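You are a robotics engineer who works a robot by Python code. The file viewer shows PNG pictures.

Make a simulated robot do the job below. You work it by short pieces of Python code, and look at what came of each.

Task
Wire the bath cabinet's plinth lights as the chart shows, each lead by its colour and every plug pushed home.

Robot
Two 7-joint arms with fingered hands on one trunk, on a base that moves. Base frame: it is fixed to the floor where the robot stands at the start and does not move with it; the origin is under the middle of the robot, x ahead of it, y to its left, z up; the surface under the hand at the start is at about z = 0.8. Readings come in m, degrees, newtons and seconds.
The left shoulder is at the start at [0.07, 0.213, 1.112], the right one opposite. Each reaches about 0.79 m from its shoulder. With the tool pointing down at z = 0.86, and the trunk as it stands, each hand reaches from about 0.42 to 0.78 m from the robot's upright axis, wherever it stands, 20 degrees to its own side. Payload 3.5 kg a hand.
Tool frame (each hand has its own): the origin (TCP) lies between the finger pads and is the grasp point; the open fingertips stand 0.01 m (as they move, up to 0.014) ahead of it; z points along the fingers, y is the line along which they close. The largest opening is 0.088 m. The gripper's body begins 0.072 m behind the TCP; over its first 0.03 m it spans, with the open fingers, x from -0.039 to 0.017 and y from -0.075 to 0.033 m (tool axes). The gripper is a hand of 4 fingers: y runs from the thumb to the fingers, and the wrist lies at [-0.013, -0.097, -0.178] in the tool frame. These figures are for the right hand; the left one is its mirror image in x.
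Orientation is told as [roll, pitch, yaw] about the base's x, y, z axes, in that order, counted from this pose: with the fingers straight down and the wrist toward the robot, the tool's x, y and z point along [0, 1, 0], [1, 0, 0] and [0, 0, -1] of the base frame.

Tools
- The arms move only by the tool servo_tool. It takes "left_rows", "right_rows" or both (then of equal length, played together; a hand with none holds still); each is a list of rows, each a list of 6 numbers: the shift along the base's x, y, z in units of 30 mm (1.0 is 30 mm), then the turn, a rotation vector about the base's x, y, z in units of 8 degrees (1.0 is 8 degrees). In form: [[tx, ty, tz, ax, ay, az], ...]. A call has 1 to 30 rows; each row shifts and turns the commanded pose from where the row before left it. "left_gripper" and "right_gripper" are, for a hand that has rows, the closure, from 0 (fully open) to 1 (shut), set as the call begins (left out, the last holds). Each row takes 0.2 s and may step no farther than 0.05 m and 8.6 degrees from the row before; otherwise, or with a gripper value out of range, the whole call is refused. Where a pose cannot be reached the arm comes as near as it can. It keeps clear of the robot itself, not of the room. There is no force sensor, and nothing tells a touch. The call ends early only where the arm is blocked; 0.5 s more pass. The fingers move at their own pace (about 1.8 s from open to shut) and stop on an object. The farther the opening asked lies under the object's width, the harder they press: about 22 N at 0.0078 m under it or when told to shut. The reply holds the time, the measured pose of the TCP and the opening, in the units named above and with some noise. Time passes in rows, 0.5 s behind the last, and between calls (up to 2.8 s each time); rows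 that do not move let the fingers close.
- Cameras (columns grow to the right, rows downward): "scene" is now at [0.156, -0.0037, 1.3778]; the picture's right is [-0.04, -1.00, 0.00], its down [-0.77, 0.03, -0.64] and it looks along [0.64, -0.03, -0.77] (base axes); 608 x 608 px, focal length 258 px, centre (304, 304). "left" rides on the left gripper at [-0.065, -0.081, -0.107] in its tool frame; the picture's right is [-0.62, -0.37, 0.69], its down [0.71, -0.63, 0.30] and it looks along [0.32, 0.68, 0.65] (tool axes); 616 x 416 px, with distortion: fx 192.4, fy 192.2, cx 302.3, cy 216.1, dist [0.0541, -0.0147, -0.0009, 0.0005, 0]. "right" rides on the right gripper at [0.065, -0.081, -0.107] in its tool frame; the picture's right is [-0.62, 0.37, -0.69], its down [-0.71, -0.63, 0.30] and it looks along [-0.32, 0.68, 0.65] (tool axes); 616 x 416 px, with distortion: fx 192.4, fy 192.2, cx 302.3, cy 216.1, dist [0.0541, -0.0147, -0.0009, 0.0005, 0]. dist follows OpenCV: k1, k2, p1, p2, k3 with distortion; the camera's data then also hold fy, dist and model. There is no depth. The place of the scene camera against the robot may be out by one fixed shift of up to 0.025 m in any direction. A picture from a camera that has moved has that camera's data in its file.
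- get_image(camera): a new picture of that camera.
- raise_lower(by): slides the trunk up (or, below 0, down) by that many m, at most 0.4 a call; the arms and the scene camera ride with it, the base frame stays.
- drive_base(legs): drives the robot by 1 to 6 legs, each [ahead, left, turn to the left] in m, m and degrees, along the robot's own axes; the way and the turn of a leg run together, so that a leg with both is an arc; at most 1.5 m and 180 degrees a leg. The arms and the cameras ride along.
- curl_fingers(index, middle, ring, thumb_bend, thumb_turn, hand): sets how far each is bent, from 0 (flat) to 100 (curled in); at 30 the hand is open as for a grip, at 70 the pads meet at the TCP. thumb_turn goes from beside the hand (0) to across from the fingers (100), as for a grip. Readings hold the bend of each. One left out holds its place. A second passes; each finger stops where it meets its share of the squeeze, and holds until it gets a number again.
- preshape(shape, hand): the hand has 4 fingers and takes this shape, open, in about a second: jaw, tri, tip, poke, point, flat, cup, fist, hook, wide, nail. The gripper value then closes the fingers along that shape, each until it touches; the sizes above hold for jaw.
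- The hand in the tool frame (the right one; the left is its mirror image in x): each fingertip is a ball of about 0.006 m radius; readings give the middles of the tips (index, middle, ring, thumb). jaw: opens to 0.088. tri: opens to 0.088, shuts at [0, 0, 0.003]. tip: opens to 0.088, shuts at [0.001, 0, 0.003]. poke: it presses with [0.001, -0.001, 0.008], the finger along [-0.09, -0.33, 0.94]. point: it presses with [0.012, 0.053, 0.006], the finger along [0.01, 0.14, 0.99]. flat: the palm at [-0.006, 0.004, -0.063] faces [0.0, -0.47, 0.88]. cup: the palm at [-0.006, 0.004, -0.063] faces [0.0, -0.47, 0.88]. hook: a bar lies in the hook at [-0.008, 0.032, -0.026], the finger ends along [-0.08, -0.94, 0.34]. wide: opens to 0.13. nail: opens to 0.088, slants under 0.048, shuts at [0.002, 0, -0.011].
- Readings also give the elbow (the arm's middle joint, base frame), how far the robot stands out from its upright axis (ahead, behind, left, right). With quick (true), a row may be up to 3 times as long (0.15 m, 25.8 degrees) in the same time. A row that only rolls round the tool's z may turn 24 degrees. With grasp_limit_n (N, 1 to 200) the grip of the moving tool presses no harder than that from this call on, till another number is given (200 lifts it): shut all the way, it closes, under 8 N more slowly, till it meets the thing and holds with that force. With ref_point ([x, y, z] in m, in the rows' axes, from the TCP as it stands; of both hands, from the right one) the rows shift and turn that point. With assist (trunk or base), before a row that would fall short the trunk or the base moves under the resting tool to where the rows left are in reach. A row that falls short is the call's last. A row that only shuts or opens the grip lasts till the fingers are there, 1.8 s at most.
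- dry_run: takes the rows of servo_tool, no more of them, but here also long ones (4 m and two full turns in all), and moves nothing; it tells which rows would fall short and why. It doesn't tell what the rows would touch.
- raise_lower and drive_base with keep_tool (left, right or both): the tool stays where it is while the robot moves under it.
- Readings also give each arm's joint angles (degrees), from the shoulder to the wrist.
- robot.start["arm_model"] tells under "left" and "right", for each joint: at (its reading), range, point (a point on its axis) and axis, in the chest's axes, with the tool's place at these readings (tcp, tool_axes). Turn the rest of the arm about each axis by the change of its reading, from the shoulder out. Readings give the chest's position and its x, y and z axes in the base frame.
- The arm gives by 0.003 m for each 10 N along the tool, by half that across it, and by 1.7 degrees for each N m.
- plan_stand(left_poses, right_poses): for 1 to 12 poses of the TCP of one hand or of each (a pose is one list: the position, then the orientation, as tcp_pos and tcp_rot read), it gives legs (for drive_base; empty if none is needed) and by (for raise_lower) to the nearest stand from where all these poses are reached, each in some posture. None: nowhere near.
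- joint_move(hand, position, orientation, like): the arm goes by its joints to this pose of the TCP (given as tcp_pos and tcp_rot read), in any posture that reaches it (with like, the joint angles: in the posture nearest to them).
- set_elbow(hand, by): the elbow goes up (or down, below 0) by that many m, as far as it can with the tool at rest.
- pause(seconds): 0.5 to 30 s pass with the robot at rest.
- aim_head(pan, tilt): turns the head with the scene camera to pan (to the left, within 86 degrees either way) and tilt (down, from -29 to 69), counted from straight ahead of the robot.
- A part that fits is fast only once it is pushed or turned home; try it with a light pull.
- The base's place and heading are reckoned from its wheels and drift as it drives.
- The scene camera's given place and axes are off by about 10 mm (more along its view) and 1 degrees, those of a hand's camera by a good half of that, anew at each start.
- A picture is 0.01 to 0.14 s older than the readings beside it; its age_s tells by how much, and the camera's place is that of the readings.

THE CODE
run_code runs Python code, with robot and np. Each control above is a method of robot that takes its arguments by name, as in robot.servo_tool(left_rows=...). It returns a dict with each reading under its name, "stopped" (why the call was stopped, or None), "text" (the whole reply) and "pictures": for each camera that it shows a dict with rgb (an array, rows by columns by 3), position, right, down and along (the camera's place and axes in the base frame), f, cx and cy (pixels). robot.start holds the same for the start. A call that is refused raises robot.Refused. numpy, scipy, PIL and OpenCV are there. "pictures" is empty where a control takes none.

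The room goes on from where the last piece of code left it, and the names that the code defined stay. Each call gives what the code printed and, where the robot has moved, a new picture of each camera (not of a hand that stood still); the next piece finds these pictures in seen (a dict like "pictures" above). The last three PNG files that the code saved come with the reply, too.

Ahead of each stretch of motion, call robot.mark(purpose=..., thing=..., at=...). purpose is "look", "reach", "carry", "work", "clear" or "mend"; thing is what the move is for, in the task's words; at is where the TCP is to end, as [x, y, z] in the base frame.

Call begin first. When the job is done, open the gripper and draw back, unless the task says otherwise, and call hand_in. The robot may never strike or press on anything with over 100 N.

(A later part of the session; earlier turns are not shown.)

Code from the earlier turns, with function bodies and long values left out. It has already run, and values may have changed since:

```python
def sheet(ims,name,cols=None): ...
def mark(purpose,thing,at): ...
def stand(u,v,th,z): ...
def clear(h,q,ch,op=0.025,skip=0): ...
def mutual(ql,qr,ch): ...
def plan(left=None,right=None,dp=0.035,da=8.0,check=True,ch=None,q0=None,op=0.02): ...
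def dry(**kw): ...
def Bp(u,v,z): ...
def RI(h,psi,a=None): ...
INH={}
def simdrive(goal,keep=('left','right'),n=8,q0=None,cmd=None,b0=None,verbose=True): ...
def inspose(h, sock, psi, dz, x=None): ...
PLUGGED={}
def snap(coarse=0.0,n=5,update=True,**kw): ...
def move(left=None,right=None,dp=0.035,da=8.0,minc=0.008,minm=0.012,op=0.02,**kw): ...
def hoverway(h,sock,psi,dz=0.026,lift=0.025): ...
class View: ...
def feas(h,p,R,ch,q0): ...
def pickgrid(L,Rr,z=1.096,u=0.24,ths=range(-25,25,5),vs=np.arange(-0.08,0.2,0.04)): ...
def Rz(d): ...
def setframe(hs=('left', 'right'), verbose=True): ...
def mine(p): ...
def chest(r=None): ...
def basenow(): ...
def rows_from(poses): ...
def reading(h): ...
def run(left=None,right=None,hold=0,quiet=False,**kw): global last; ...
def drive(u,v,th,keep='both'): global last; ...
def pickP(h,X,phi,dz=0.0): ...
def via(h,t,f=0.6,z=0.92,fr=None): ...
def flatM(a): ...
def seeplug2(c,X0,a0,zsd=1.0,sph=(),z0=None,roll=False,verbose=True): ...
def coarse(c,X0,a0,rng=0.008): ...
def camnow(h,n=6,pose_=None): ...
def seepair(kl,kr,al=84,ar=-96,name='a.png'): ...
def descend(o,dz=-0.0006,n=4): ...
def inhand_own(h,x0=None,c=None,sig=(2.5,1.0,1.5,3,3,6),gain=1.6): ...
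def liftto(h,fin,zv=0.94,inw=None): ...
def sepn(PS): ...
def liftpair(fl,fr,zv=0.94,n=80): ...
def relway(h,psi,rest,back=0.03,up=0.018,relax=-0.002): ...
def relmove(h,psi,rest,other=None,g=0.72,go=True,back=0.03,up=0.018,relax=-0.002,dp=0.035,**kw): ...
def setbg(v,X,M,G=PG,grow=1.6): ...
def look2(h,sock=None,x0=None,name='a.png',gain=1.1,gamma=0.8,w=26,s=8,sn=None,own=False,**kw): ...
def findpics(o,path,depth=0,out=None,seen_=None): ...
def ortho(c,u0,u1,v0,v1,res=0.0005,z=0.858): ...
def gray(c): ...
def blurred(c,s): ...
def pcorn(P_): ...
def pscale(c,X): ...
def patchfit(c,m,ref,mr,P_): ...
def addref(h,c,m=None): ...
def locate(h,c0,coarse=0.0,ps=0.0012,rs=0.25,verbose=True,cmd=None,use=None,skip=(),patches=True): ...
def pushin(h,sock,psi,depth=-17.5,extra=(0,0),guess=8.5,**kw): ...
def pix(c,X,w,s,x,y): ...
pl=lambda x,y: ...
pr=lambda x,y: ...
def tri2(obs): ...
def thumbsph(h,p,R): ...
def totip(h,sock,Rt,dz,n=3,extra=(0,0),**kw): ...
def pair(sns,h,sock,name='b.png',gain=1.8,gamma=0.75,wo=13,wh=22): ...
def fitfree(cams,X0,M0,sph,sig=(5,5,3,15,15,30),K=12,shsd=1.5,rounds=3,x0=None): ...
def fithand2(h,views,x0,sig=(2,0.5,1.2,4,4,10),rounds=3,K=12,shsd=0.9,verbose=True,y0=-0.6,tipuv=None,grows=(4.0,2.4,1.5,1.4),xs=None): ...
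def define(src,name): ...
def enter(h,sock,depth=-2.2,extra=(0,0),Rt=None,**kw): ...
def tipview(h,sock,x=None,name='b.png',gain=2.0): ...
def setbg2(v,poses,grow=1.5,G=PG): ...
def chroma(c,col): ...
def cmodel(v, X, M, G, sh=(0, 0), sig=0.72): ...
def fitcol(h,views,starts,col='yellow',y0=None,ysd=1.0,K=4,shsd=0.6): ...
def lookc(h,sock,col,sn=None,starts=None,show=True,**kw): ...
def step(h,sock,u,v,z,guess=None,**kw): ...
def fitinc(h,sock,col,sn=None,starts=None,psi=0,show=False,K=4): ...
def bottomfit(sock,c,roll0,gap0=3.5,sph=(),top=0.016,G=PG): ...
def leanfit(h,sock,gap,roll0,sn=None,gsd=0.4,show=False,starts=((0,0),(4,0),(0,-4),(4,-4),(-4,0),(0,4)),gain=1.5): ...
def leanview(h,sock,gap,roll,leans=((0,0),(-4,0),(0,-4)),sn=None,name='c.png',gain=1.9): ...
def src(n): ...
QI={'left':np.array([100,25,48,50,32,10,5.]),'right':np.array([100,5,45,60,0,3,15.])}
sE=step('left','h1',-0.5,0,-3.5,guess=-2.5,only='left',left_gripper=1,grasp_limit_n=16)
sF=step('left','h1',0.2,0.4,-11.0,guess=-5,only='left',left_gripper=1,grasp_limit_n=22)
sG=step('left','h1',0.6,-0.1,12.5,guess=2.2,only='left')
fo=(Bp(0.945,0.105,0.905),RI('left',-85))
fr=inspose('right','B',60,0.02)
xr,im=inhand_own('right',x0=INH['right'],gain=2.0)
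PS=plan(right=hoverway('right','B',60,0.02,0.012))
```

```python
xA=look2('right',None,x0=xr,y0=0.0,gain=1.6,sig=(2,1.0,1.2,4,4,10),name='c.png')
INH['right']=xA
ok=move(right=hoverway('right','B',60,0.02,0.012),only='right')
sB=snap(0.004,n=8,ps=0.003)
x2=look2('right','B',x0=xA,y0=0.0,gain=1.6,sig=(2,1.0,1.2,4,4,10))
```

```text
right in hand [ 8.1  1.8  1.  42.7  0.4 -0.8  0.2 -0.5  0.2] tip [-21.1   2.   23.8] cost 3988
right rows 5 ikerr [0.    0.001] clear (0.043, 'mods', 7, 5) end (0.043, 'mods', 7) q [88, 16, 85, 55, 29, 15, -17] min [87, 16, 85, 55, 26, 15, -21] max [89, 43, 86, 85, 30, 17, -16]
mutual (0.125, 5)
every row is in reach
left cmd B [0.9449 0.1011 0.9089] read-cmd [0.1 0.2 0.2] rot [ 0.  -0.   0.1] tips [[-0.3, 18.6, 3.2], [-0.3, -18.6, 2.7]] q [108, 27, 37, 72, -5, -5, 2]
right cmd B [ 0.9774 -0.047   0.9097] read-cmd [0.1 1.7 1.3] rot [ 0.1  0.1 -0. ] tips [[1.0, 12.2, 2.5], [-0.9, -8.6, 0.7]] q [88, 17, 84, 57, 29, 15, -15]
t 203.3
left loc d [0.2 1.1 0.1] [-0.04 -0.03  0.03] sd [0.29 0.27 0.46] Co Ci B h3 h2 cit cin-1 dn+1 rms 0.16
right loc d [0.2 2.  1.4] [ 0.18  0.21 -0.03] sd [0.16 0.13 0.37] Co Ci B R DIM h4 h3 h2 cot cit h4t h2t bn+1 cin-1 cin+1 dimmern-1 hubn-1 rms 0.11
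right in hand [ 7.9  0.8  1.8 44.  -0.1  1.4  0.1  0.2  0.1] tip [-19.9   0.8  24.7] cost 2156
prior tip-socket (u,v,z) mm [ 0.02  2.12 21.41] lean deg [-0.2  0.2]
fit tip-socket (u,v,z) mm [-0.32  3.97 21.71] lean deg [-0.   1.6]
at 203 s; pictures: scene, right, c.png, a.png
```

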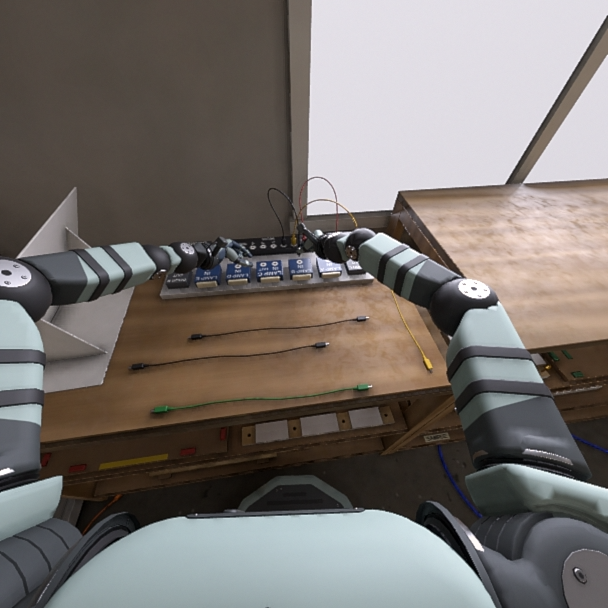

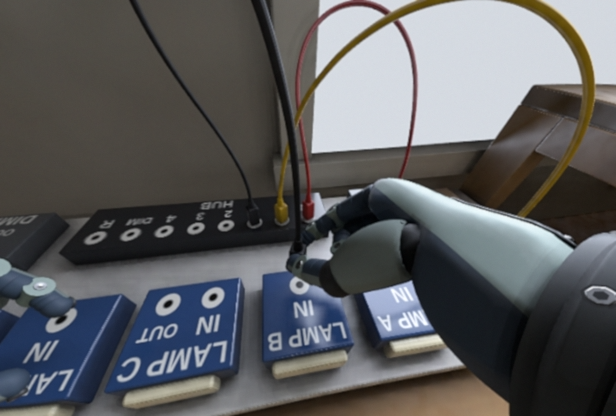

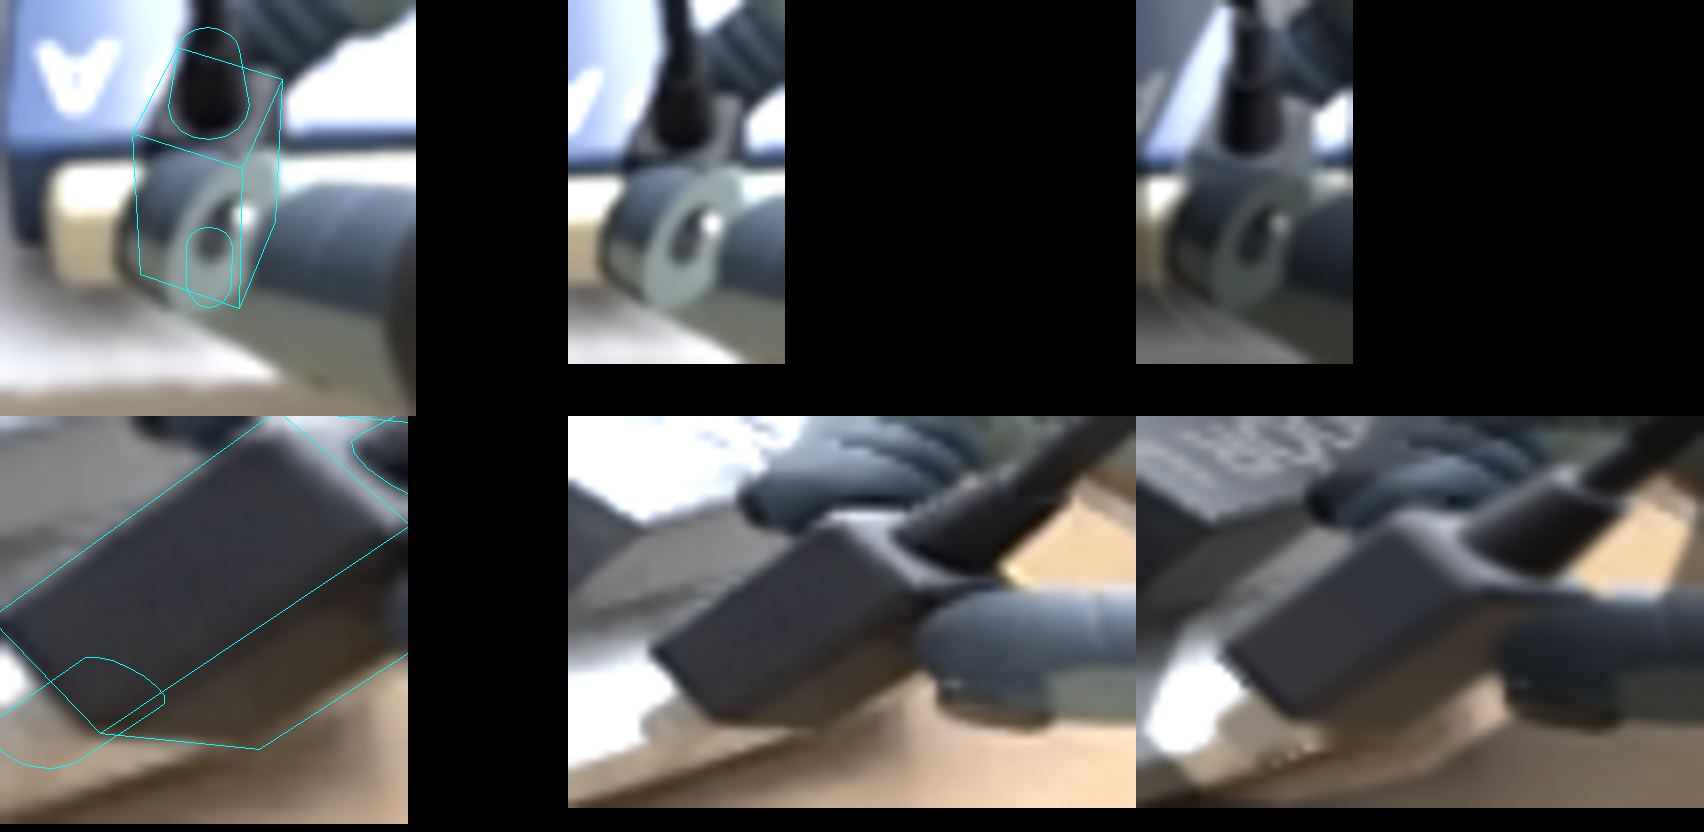

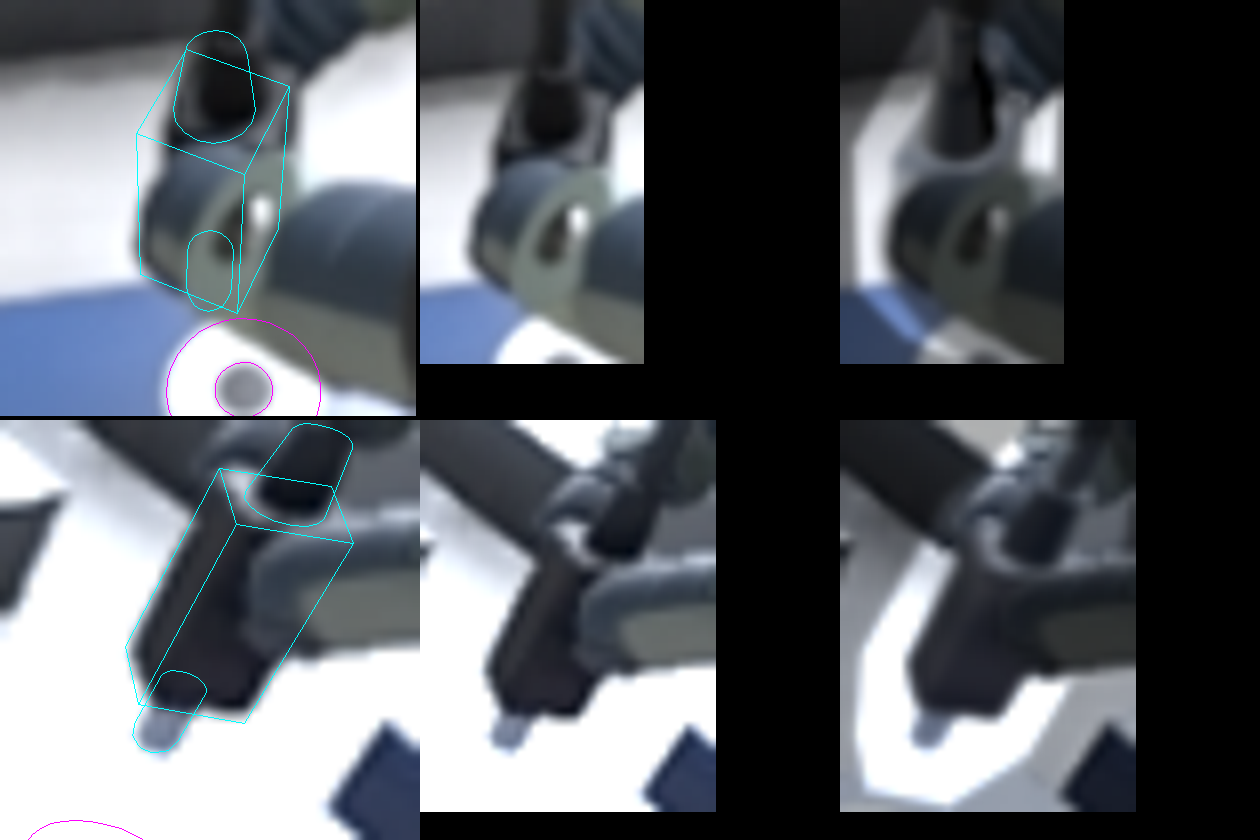

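```python
define('''
def lookm(h,sock,x0=None,y0=None,starts=None,sig=(2,1.0,1.5,5,4,10),gain=1.6,gamma=0.8,sn=None,name='a.png',w=26,s=8,**kw):
    sn=sn or SN;p,R=sn[h]['p'],sn[h]['R'];vs=[v for v in bothviews(h,sn) if inview(v,PIN,b=14)[0][0]];x0=np.array(INH[h] if x0 is None else x0,float)
    f=np.array(last[h+'_fingertips']);y0=(f[0,1]+f[3,1])*500 if y0 is None else y0
    xe,sc=fithand(h,vs,x0=x0,sig=(2,1,1.5,5,3,6),starts=5);S_=[x0,xe]+list(starts or [])+[x0+[-1.5,0,0,4,0,0],x0+[0,0,0,-4,0,0]];out=[]
    for xs in S_:
        x,Vs=fithand2(h,vs,x0,sig=sig,y0=y0,xs=xs,verbose=False,grows=(3.0,2.0,1.5,1.4),**kw);X,M=plugtool(h,x)
        es=sum(edgescore(c,X,M,plugedges(c,X,M)) for c in vs);out.append((fithand2.cost,x,Vs,es))
    print('edge fit',xe.round(1),(pintip(h,xe)[0]*1000).round(1),'y0',round(y0,1))
    out.sort(key=lambda o:o[0])
    for o in out: print('  cost',round(o[0]),'edge',round(o[3]),o[1].round(1),'tip',(pintip(h,o[1])[0]*1000).round(1))
    x,Vs=out[0][1:3];ims=[]
    for xx,nm in((xe,'edge'),(x,'fit')):
        tip,d=pintip(h,xx)
        if sock: print(nm,'tip-socket (u,v,z) mm',((wb(p+R@tip)-wb(LM[sock]))*1000).round(2),'lean deg',np.degrees(toB(R@d)[:2]).round(1))
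    for c,v in zip(vs,Vs):
        X,M=plugtool(h,x);k=0.16/np.linalg.norm(c['position']-X);ww=int(w*min(1,k*1.25));ss=int(round(s*w/ww))
        rg_=[proj(c,(ring(LM[sock],r_)-p)@R) for r_ in(0.0091,0.0034)] if sock else [];b=around(c,X+M[:,0]*0.004,ww)
        ims+=[overlay(c,[],'',b,ss,gain=gain,gamma=gamma,ret=True)]+[overlay(c,[plugparts(c,*plugtool(h,xx))]+rg_,nm,b,ss,gain=gain,gamma=gamma,ret=True) for xx,nm in((xe,'edge'),(x,'fit'))]
    sheet(ims,name,3);return x,xe
''','lookm')
s_=src('fithand2').replace("    if verbose: print(h,'in hand'","    fithand2.cost=r@r\n    if verbose: print(h,'in hand'");define(s_,'fithand2')
x3,xe=lookm('right','B',x0=x2,gain=1.4)
```

```text
edge fit [ 8.6  2.3  1.  43.8 -0.4 -0. ] [-21.    2.1  24.5] y0 1.8
  cost 1844 edge 364 [ 8.5  2.4  1.2 44.1 -0.8  1.8] tip [-20.7   2.   24.7]
  cost 1939 edge 348 [ 8.7  2.3  1.6 43.7 -0.7  3.6] tip [-20.7   1.9  25. ]
  cost 2030 edge 349 [ 8.3  2.3  1.5 44.5 -0.9  3.4] tip [-20.2   1.8  25. ]
  cost 2066 edge 333 [ 8.7  2.1  1.8 44.1 -0.6  2.9] tip [-20.4   1.8  25.3]
edge tip-socket (u,v,z) mm [ 0.45  2.57 20.97] lean deg [-0.4  1.5]
fit tip-socket (u,v,z) mm [ 0.47  2.93 21.05] lean deg [-0.6  2. ]
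at 203 s; pictures: a.png
```

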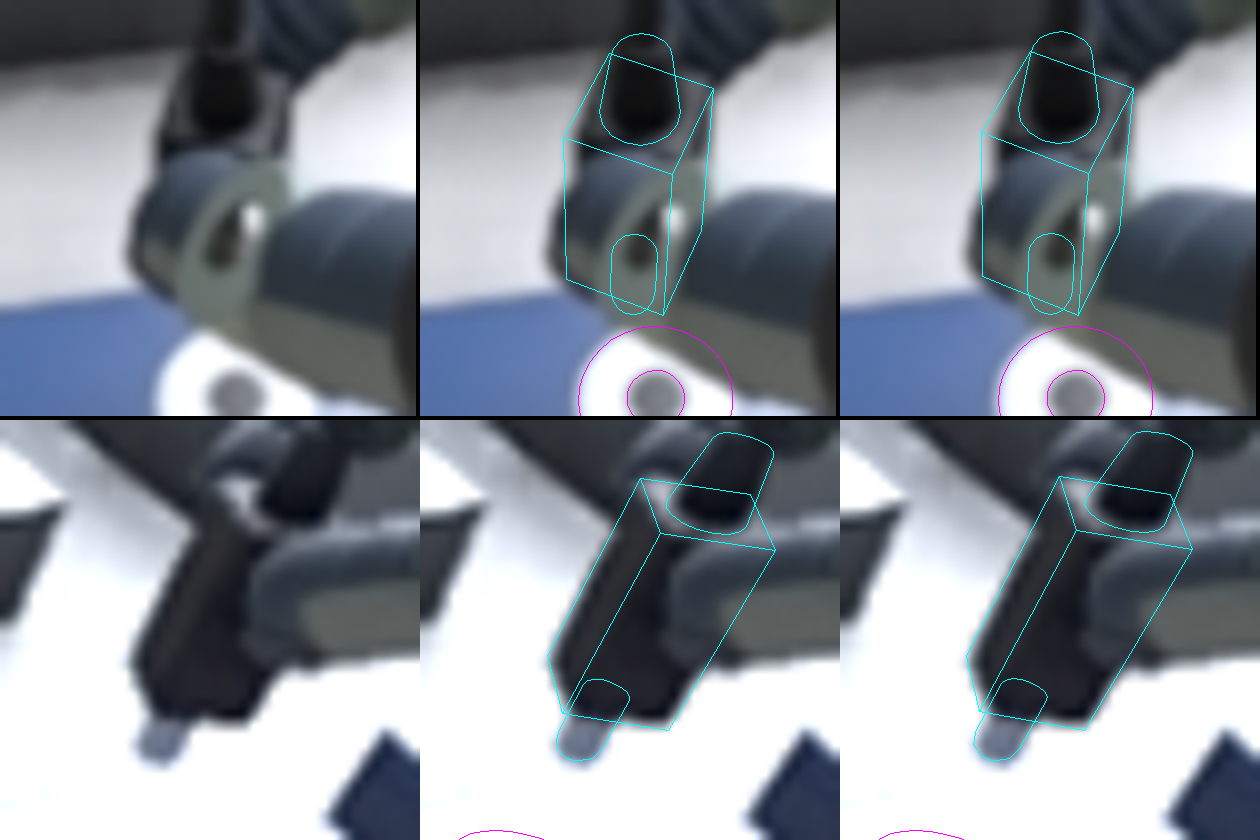

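```python
INH['right']=xe
Rt=inspose('right','B',60,0.004)[1]
mark('carry','black lead: plug into LAMP B IN',inspose('right','B',60,-0.002)[0])
totip('right','B',Rt,0.004,n=3,only='right')
sC=snap(0.002,n=10,ps=0.002)
x3,xe=lookm('right','B',gain=1.2)
tipview('right','B',x3,gain=1.0)
```

```text
left cmd B [0.9451 0.1022 0.909 ] read-cmd [-0.3 -1.1  0.1] rot [0.  0.  0.1] tips [[-0.3, 18.6, 3.2], [-0.3, -18.6, 2.7]] q [108, 27, 37, 72, -5, -5, 2]
right cmd B [ 0.9769 -0.0467  0.8941] read-cmd [-0.9 -0.8 -0.4] rot [-0.4 -0.5  0. ] tips [[1.0, 12.2, 2.5], [-0.9, -8.6, 0.7]] q [87, 17, 82, 57, 27, 17, -16]
t 205.0
left loc d [-0.1 -0.2 -0.1] [ 0.02  0.   -0.02] sd [0.36 0.39 0.63] Co Ci h3 h2 cit cin-1 dn+1 hubn-1 rms 0.16
right loc d [-0.3  0.4 -0.5] [-0.28 -0.33  0.03] sd [0.16 0.12 0.33] Co Ci R DIM h4 h3 h2 cot cit dimt h4t h3t h2t bn+1 cin-1 cin+1 dn-1 hubn-1 rms 0.16
edge fit [ 8.5  2.4  0.9 44.5  0.8  0.2] [-20.8   2.8  24.7] y0 1.8
  cost 1693 edge 404 [ 8.5  2.5  1.1 44.7 -1.   0.3] tip [-20.6   2.   24.9]
  cost 1752 edge 405 [ 8.5  2.6  1.  45.2 -1.2  0.3] tip [-20.4   2.   25. ]
  cost 1764 edge 405 [ 8.5  2.6  1.  45.2 -1.2  0.1] tip [-20.4   2.   25. ]
  cost 1773 edge 403 [ 8.6  2.6  1.1 44.9 -0.9 -0.2] tip [-20.5   2.2  25. ]
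edge tip-socket (u,v,z) mm [0.55 0.11 3.63] lean deg [ 1.7 -0.3]
fit tip-socket (u,v,z) mm [0.03 0.8  3.6 ] lean deg [0.3 0.9]
at 205 s; pictures: scene, right, a.png, b.png
```

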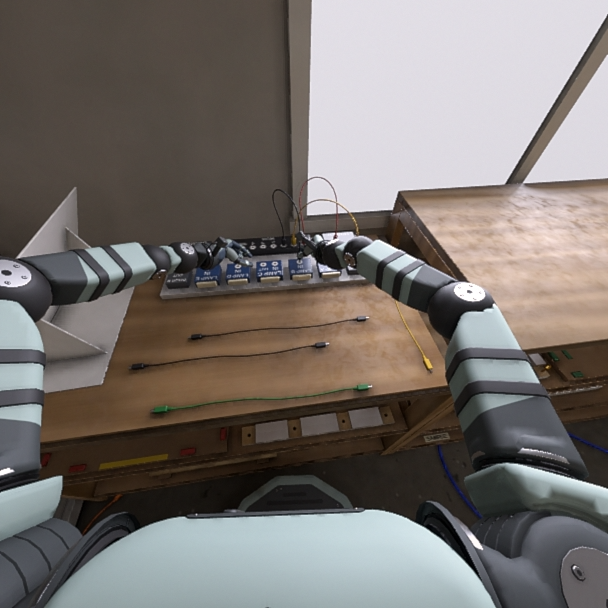

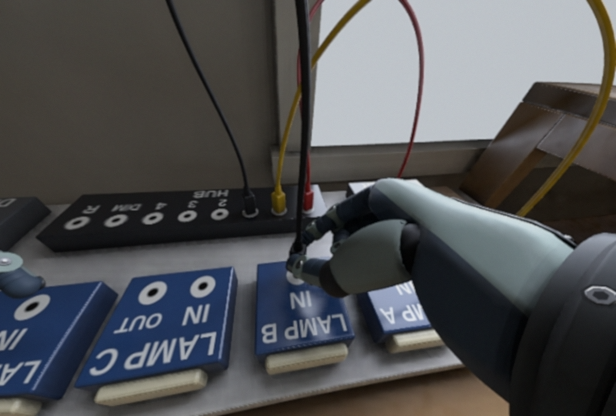

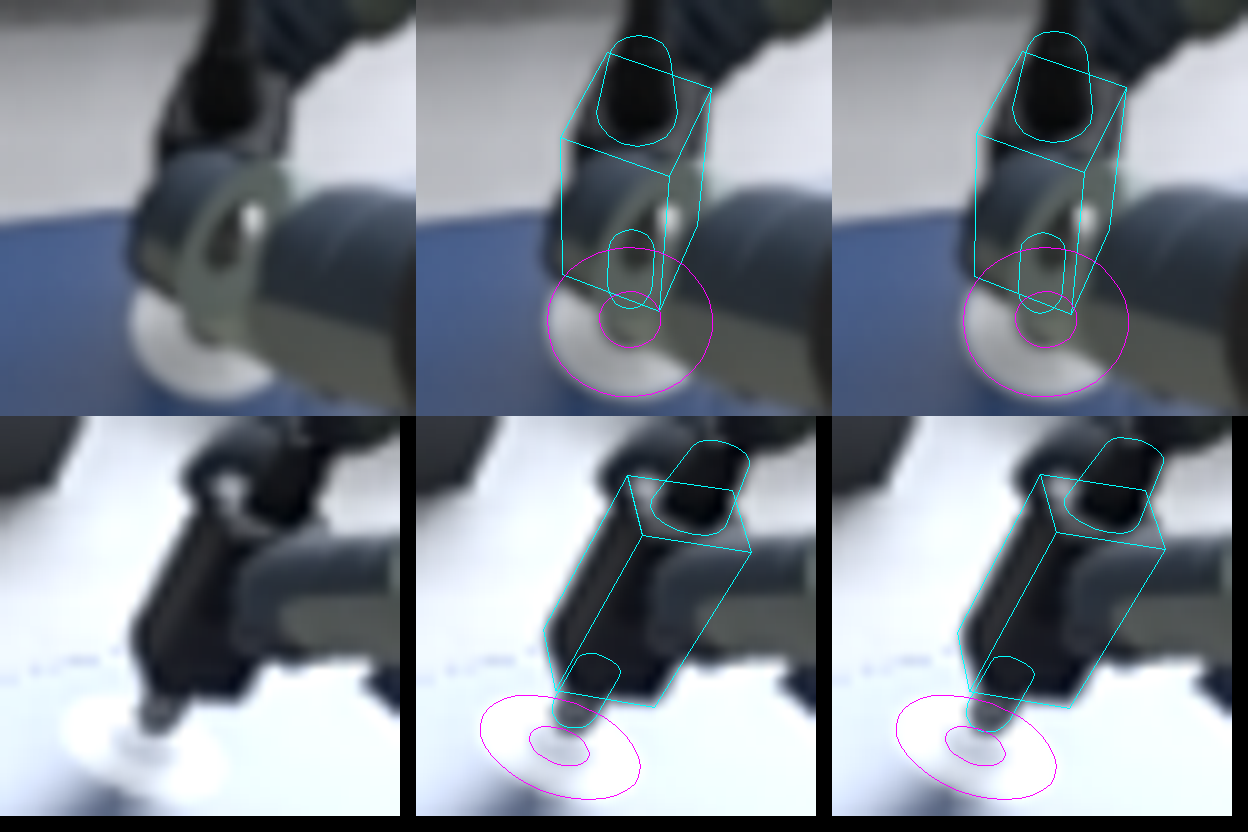

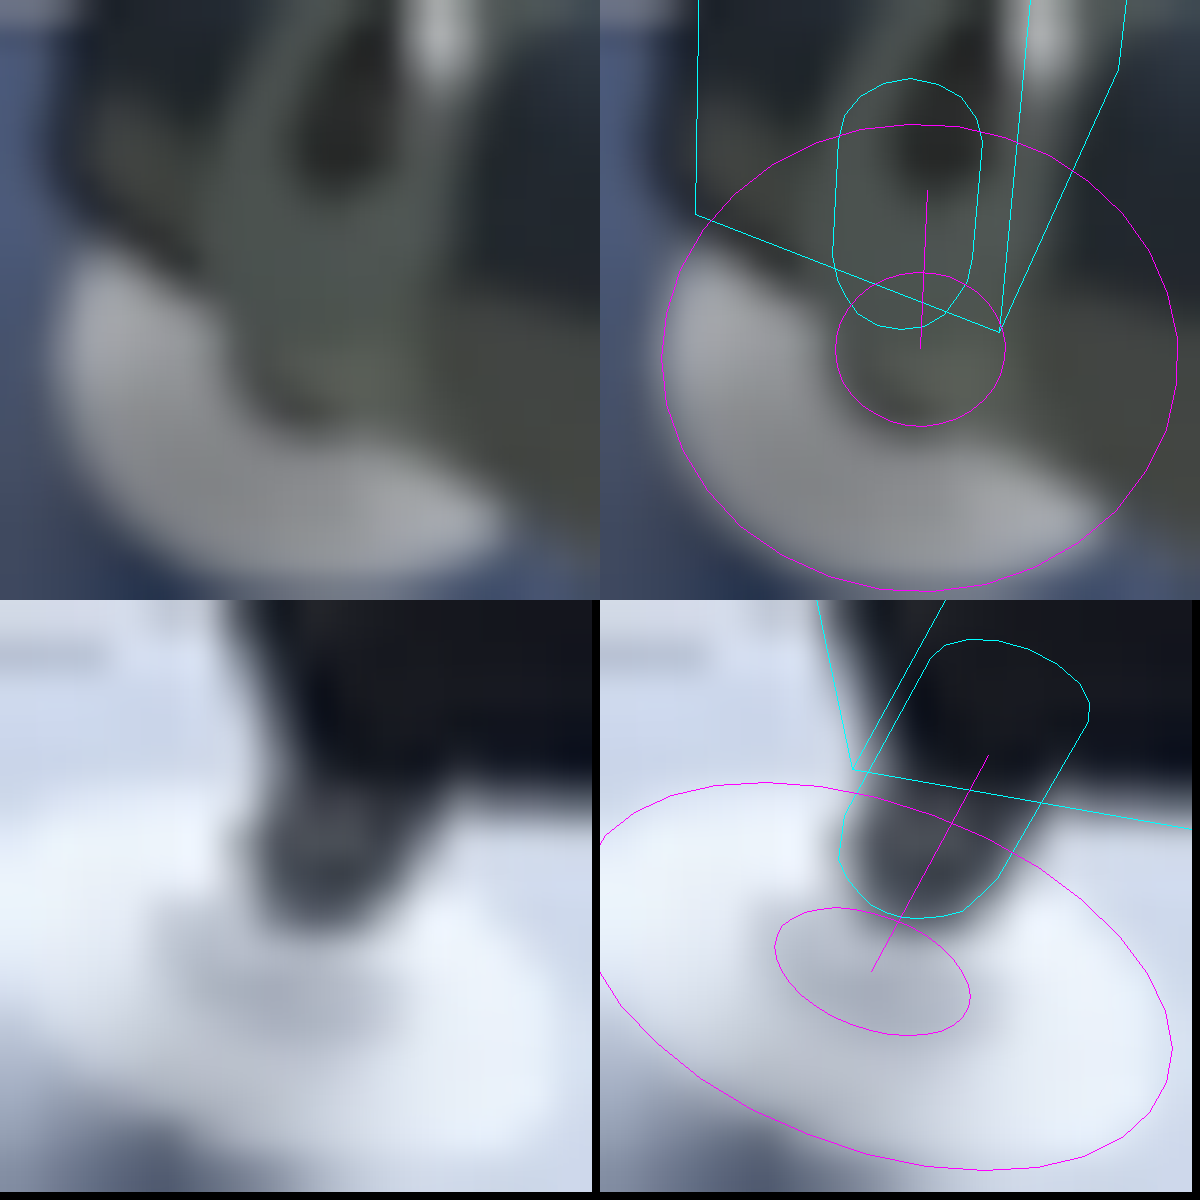

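```python
INH['right']=x3*0.7+xe*0.3
mark('work','black lead: plug into LAMP B IN',inspose('right','B',60,-0.0085)[0])
sD=enter('right','B',-3.5,extra=(0.3,0.2),only='right')
x4=look2('right','B',y0=2.2,gain=1.2,sig=(1.5,0.8,1.2,4,4,8))
pair([sC,sD],'right','B',gain=1.2)
```

```text
t 206.1
from tip [0.2 0.6 3.6] cmd tcp [-3.5 -1.4 28.6] true [-2.9 -2.1 30.3] lag [ 0.6 -0.7  1.7] tip if rigid [ 0.9 -0.5 -1.8] marks ['Co', 'Ci', 'h4', 'h3', 'h2', 'cot', 'cit', 'h4t', 'h3t', 'h2t', 'bn+1', 'cin-1', 'cin+1', 'hubn-1'] [[1.0, 12.2, 2.5], [-0.2, -8.6, 0.1]] t 206.1
right in hand [ 8.2  2.7  0.9 45.8 -2.9 -0.7 -0.   0.3  0.2] tip [-20.    1.2  24.9] cost 2058
prior tip-socket (u,v,z) mm [ 0.94 -0.48 -1.77] lean deg [0.2 0.1]
fit tip-socket (u,v,z) mm [ 0.23  0.48 -1.36] lean deg [-1.4  2.4]
at 207 s; pictures: scene, right, a.png, b.png
```

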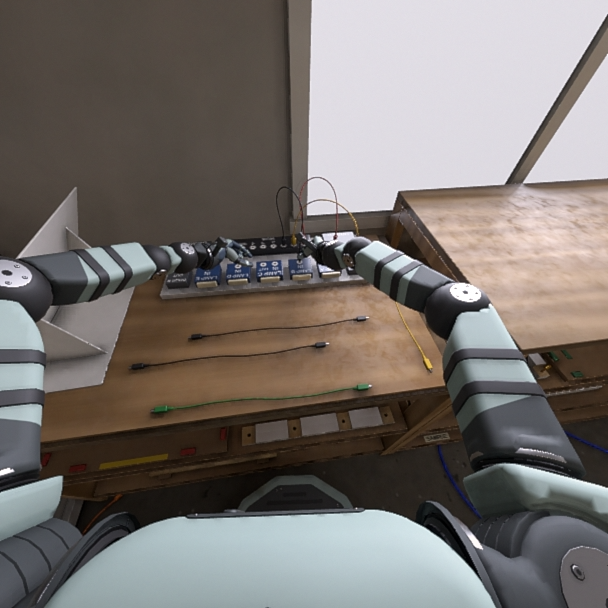

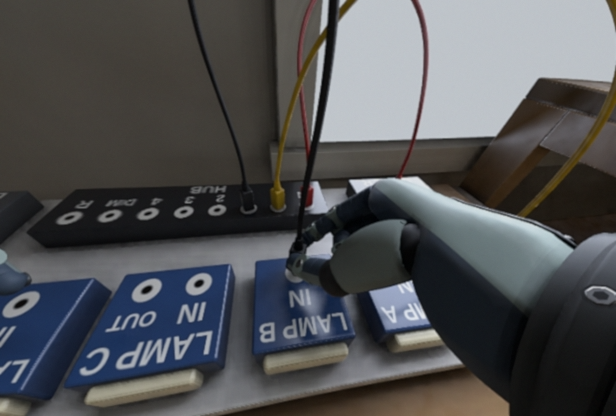

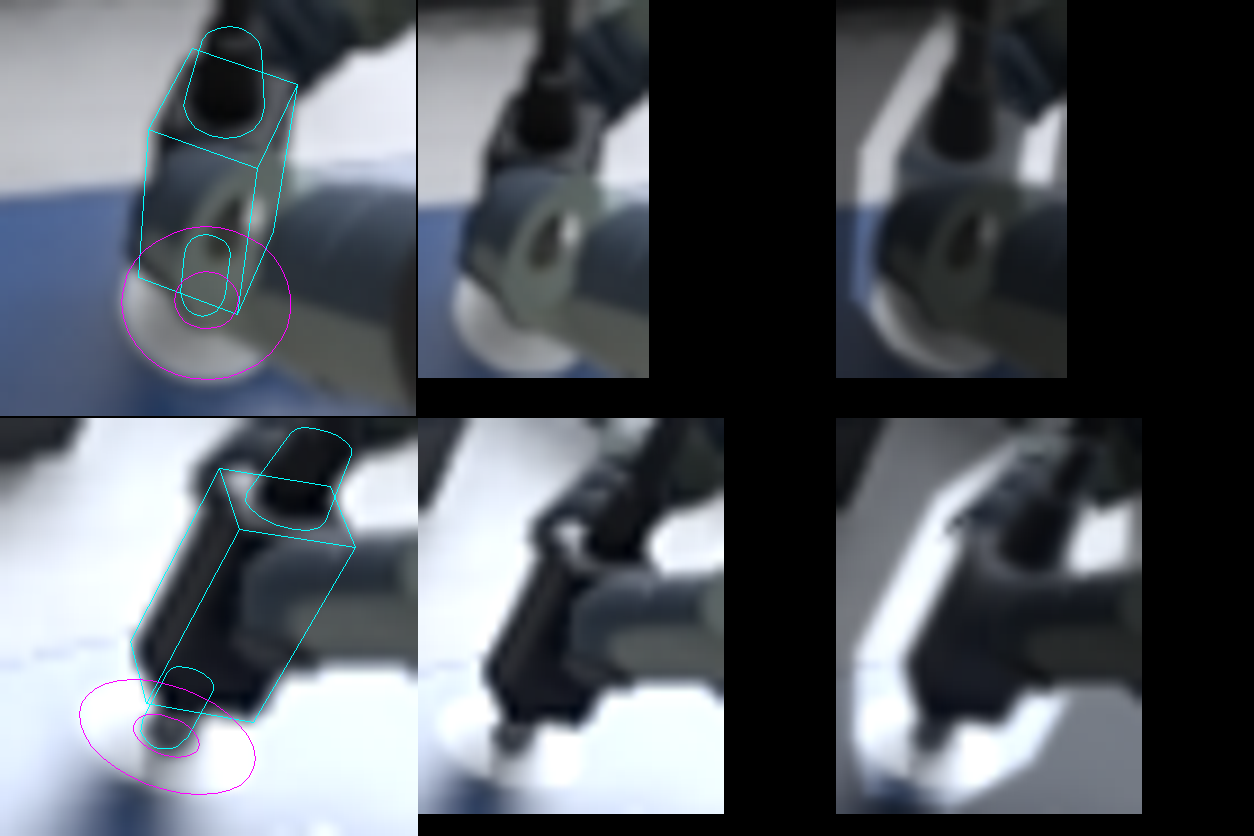

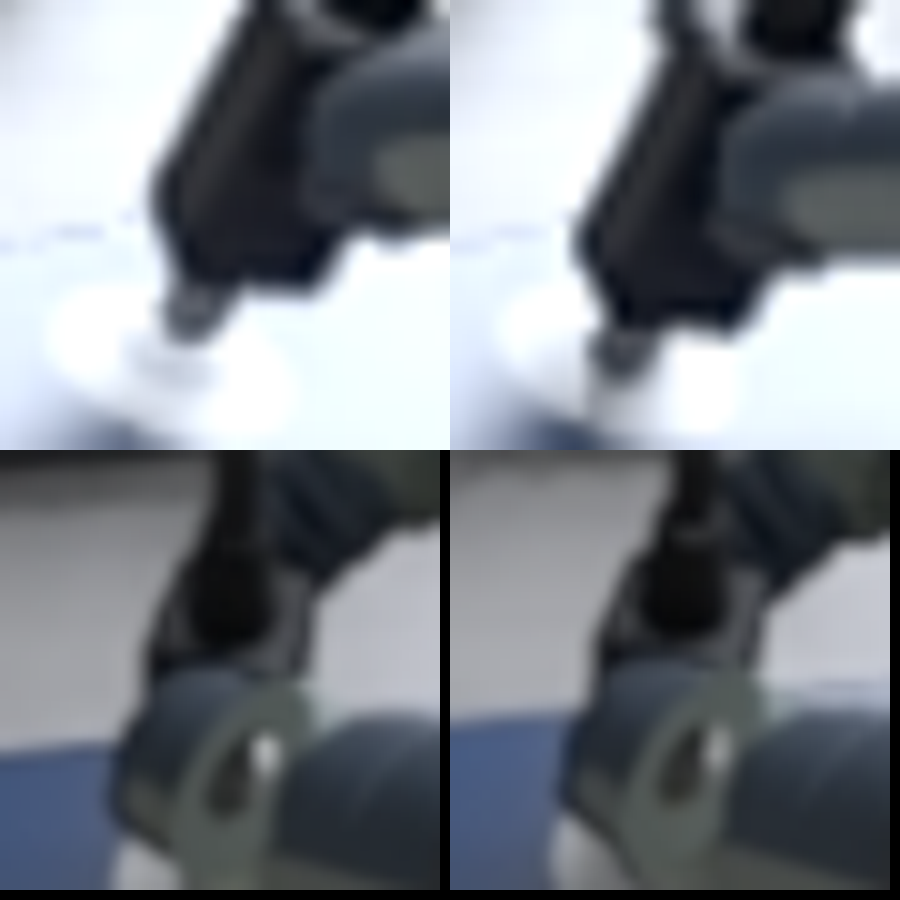

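```python
sE=step('right','B',-0.7,1.1,-3.5,guess=-2.5,only='right',right_gripper=1,grasp_limit_n=16)
x5=look2('right','B',x0=x4,y0=2.2,gain=1.2,sig=(1.5,0.8,1.2,4,4,8))
pair([sC,sD,sE],'right','B',gain=1.2)
```

```text
t 207.6
cmd tcp [-4.2 -0.3 25.1] true [-3.8 -0.1 28.2] lag [0.4 0.2 3.1] 13 marks [[1.2, 10.7, 2.0], [-1.5, -8.0, 1.8]] t 207.6
right in hand [ 7.8  2.6  1.  43.9 -1.9 -0.4  0.   0.5 -0.1] tip [-20.5   1.6  24. ] cost 2031
prior tip-socket (u,v,z) mm [ 0.18  1.5  -3.88] lean deg [0.3 0.2]
fit tip-socket (u,v,z) mm [-0.61  1.4  -3.2 ] lean deg [-1.3  0.2]
at 208 s; pictures: scene, a.png, b.png
```

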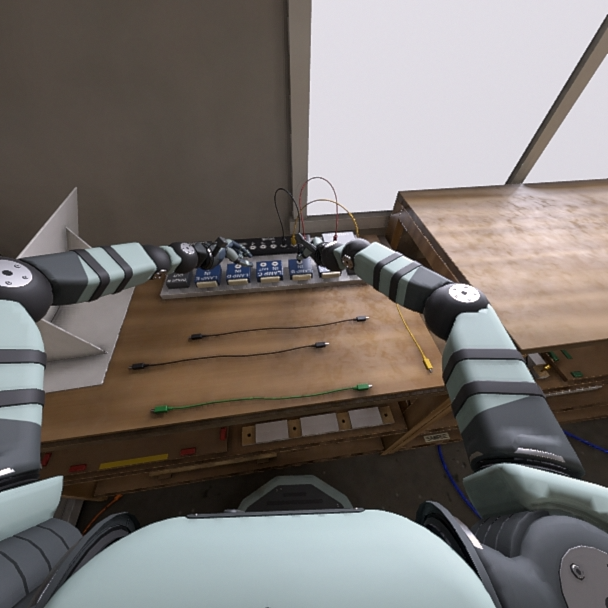

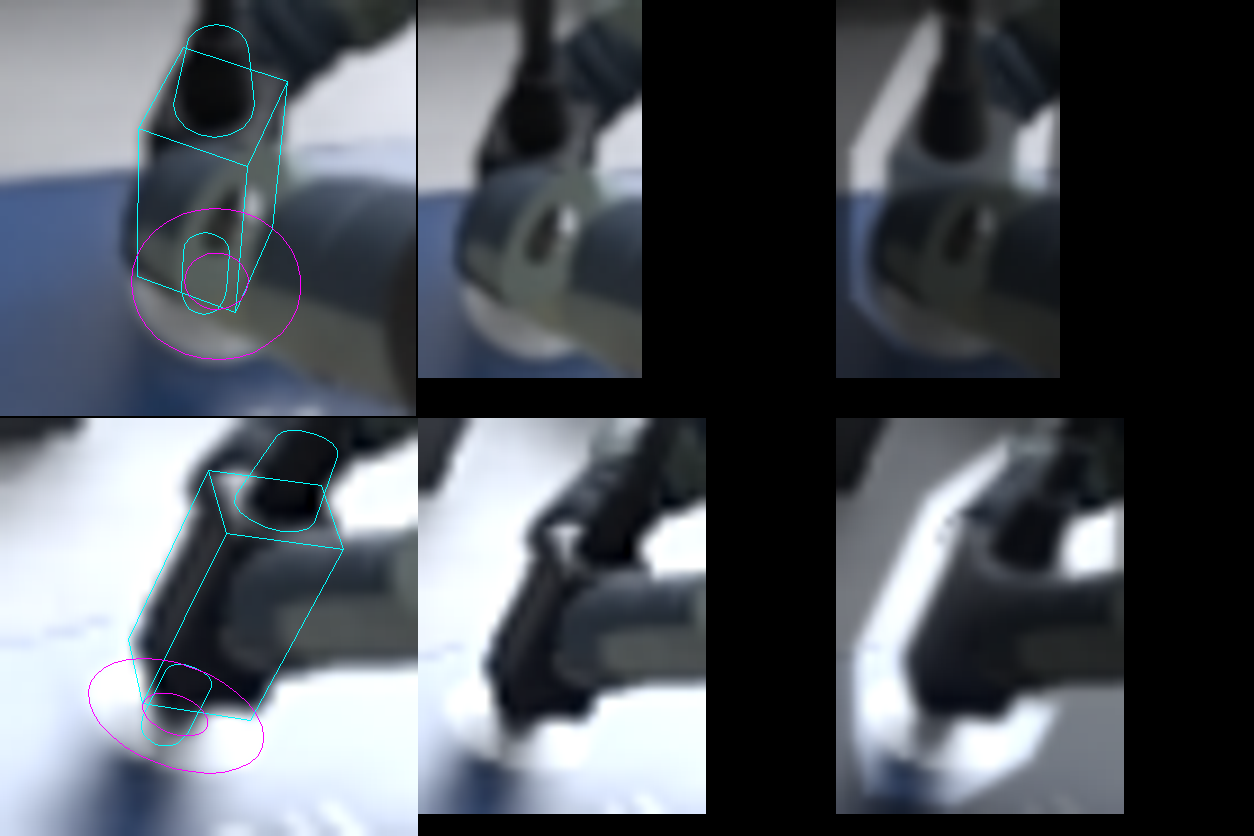

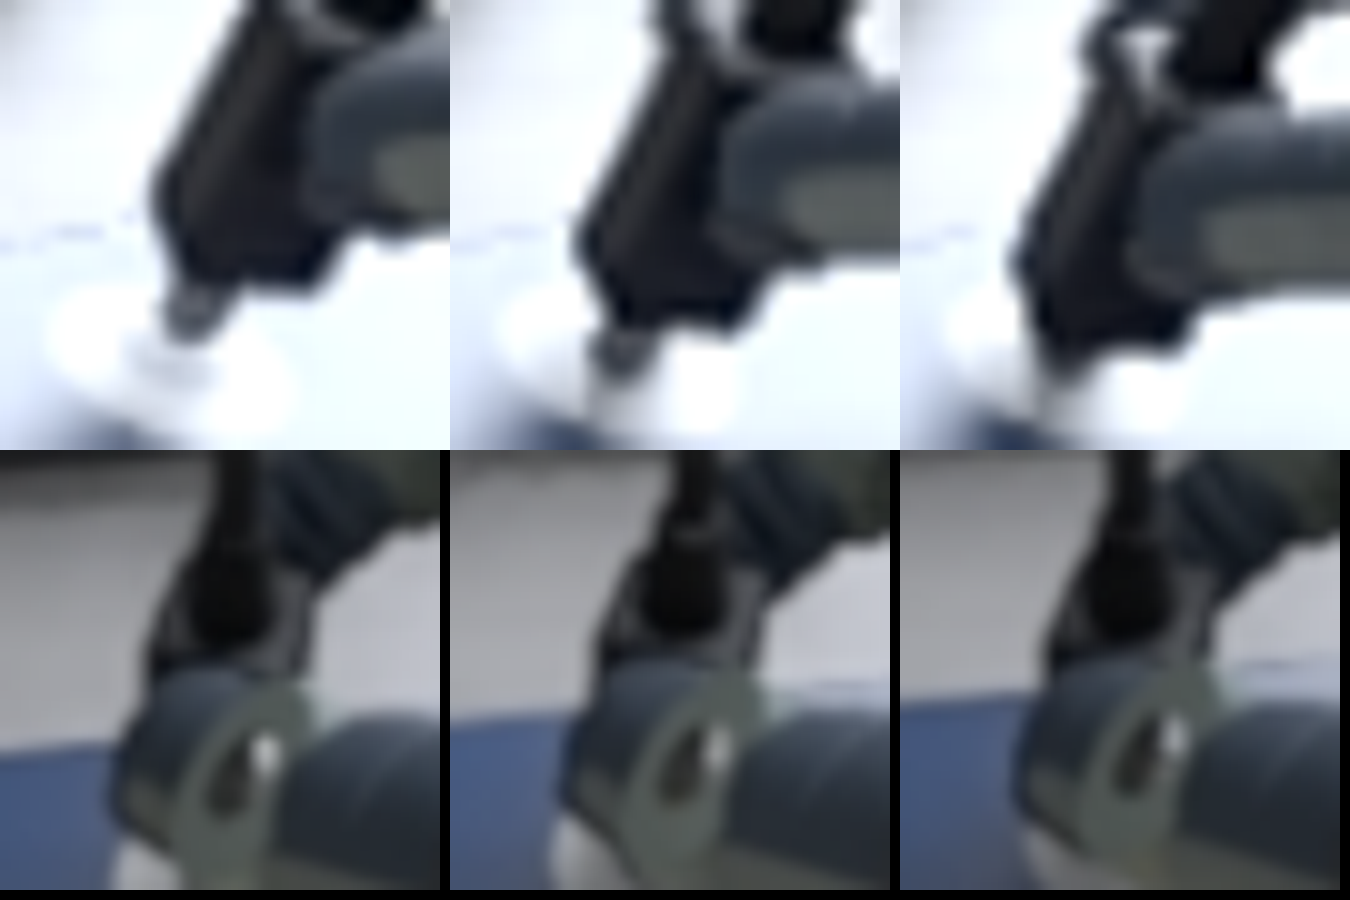

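```python
sF=step('right','B',-0.2,-0.7,-11.8,guess=-6,only='right',right_gripper=1,grasp_limit_n=22)
pair([sD,sE,sF],'right','B',gain=1.1)
leanview('right','B',1.0,60,leans=((0,0),(0,3)),gain=1.1)
```

```text
t 208.7
cmd tcp [-4.4 -1.  13.3] true [-4.3 -1.7 21.9] lag [ 0.1 -0.7  8.6] 11 marks [[1.1, 9.5, 2.9], [-0.2, -7.7, 1.1]] t 208.7
at 209 s; pictures: scene, right, b.png, c.png
```

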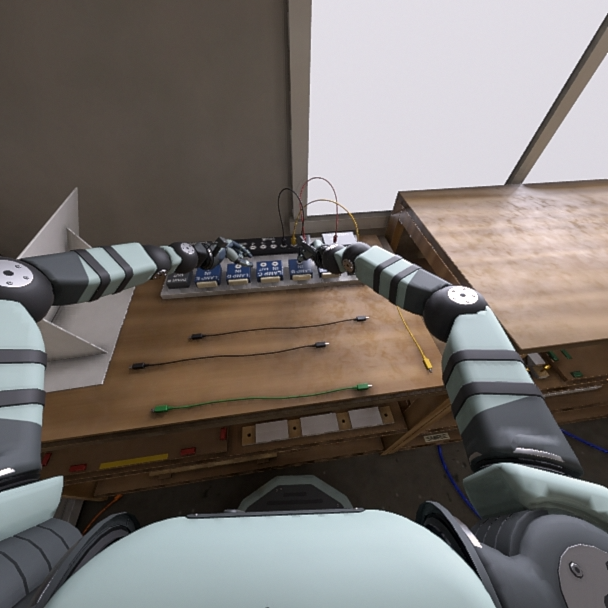

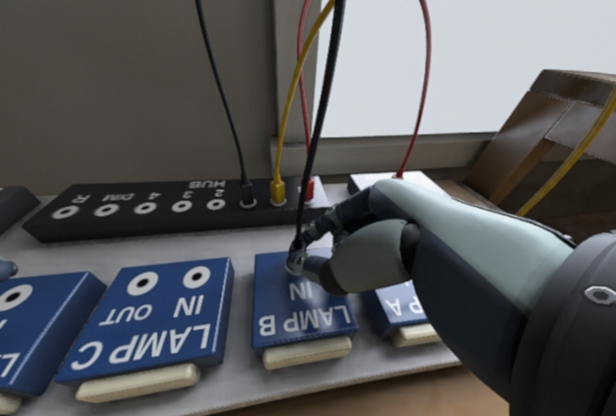

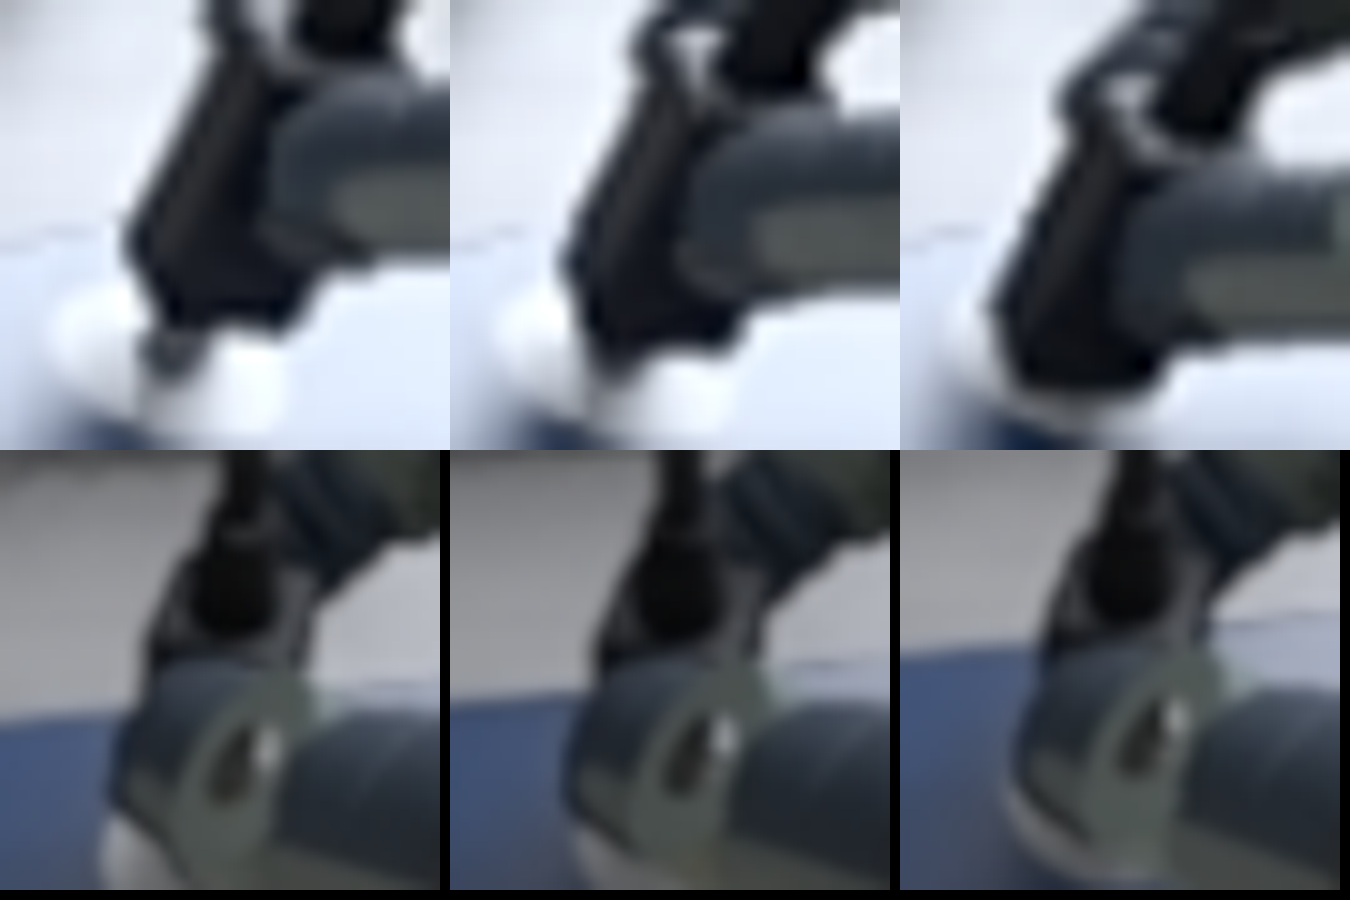

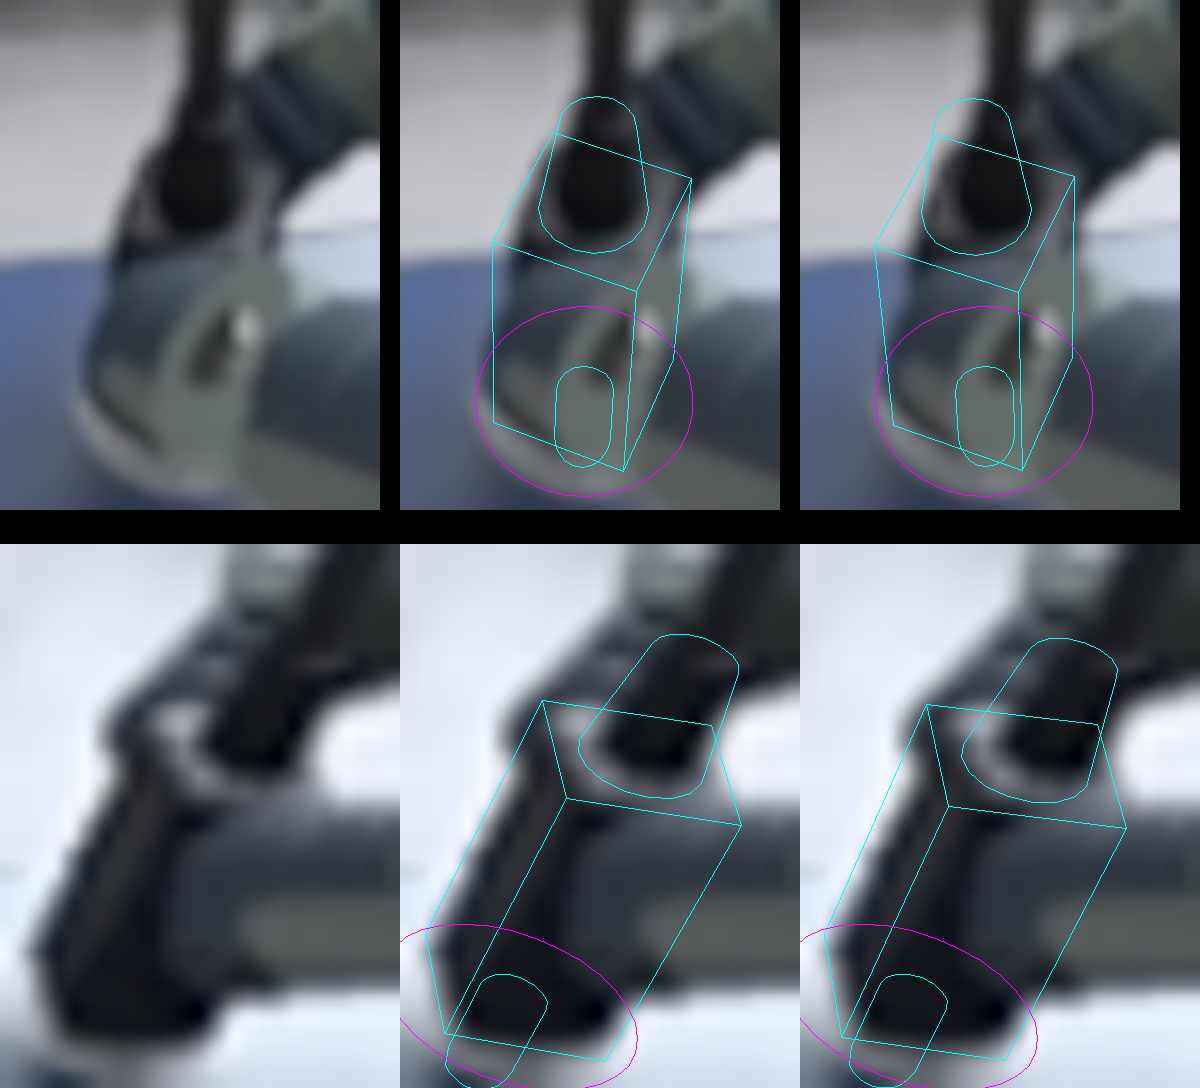

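```python
sG=step('right','B',0,-0.3,13.0,guess=2.2,only='right')
pair([sE,sF,sG],'right','B',gain=1.1)
for s_ in(sF,sG):
    g,v=bottomfit('B',s_['left']['c'],60,sph=thumbsph('right',s_['right']['p'],s_['right']['R']))
```

```text
t 210.1
cmd tcp [-4.4 -1.3 26.3] true [-3.8 -1.7 23.6] lag [ 0.6 -0.4 -2.7] 12 marks [[1.1, 9.5, 2.9], [-1.5, -8.3, 0.6]] t 210.1
B [(696, [1.4, 1.5, -1.3, 63.6, -0.1, 0.9, 0.6]), (708, [1.3, 1.4, -1.2, 66.5, 0.1, 0.8, 0.6]), (716, [1.0, 1.5, -1.4, 73.3, 0.2, 0.8, 0.7])]
B [(666, [1.4, 0.4, -1.5, 62.3, -0.2, 1.0, 0.6]), (667, [1.4, 0.3, -1.4, 62.5, -0.2, 1.0, 0.6]), (667, [1.4, 0.5, -1.6, 62.4, -0.2, 1.0, 0.6])]
at 210 s; pictures: scene, b.png
```

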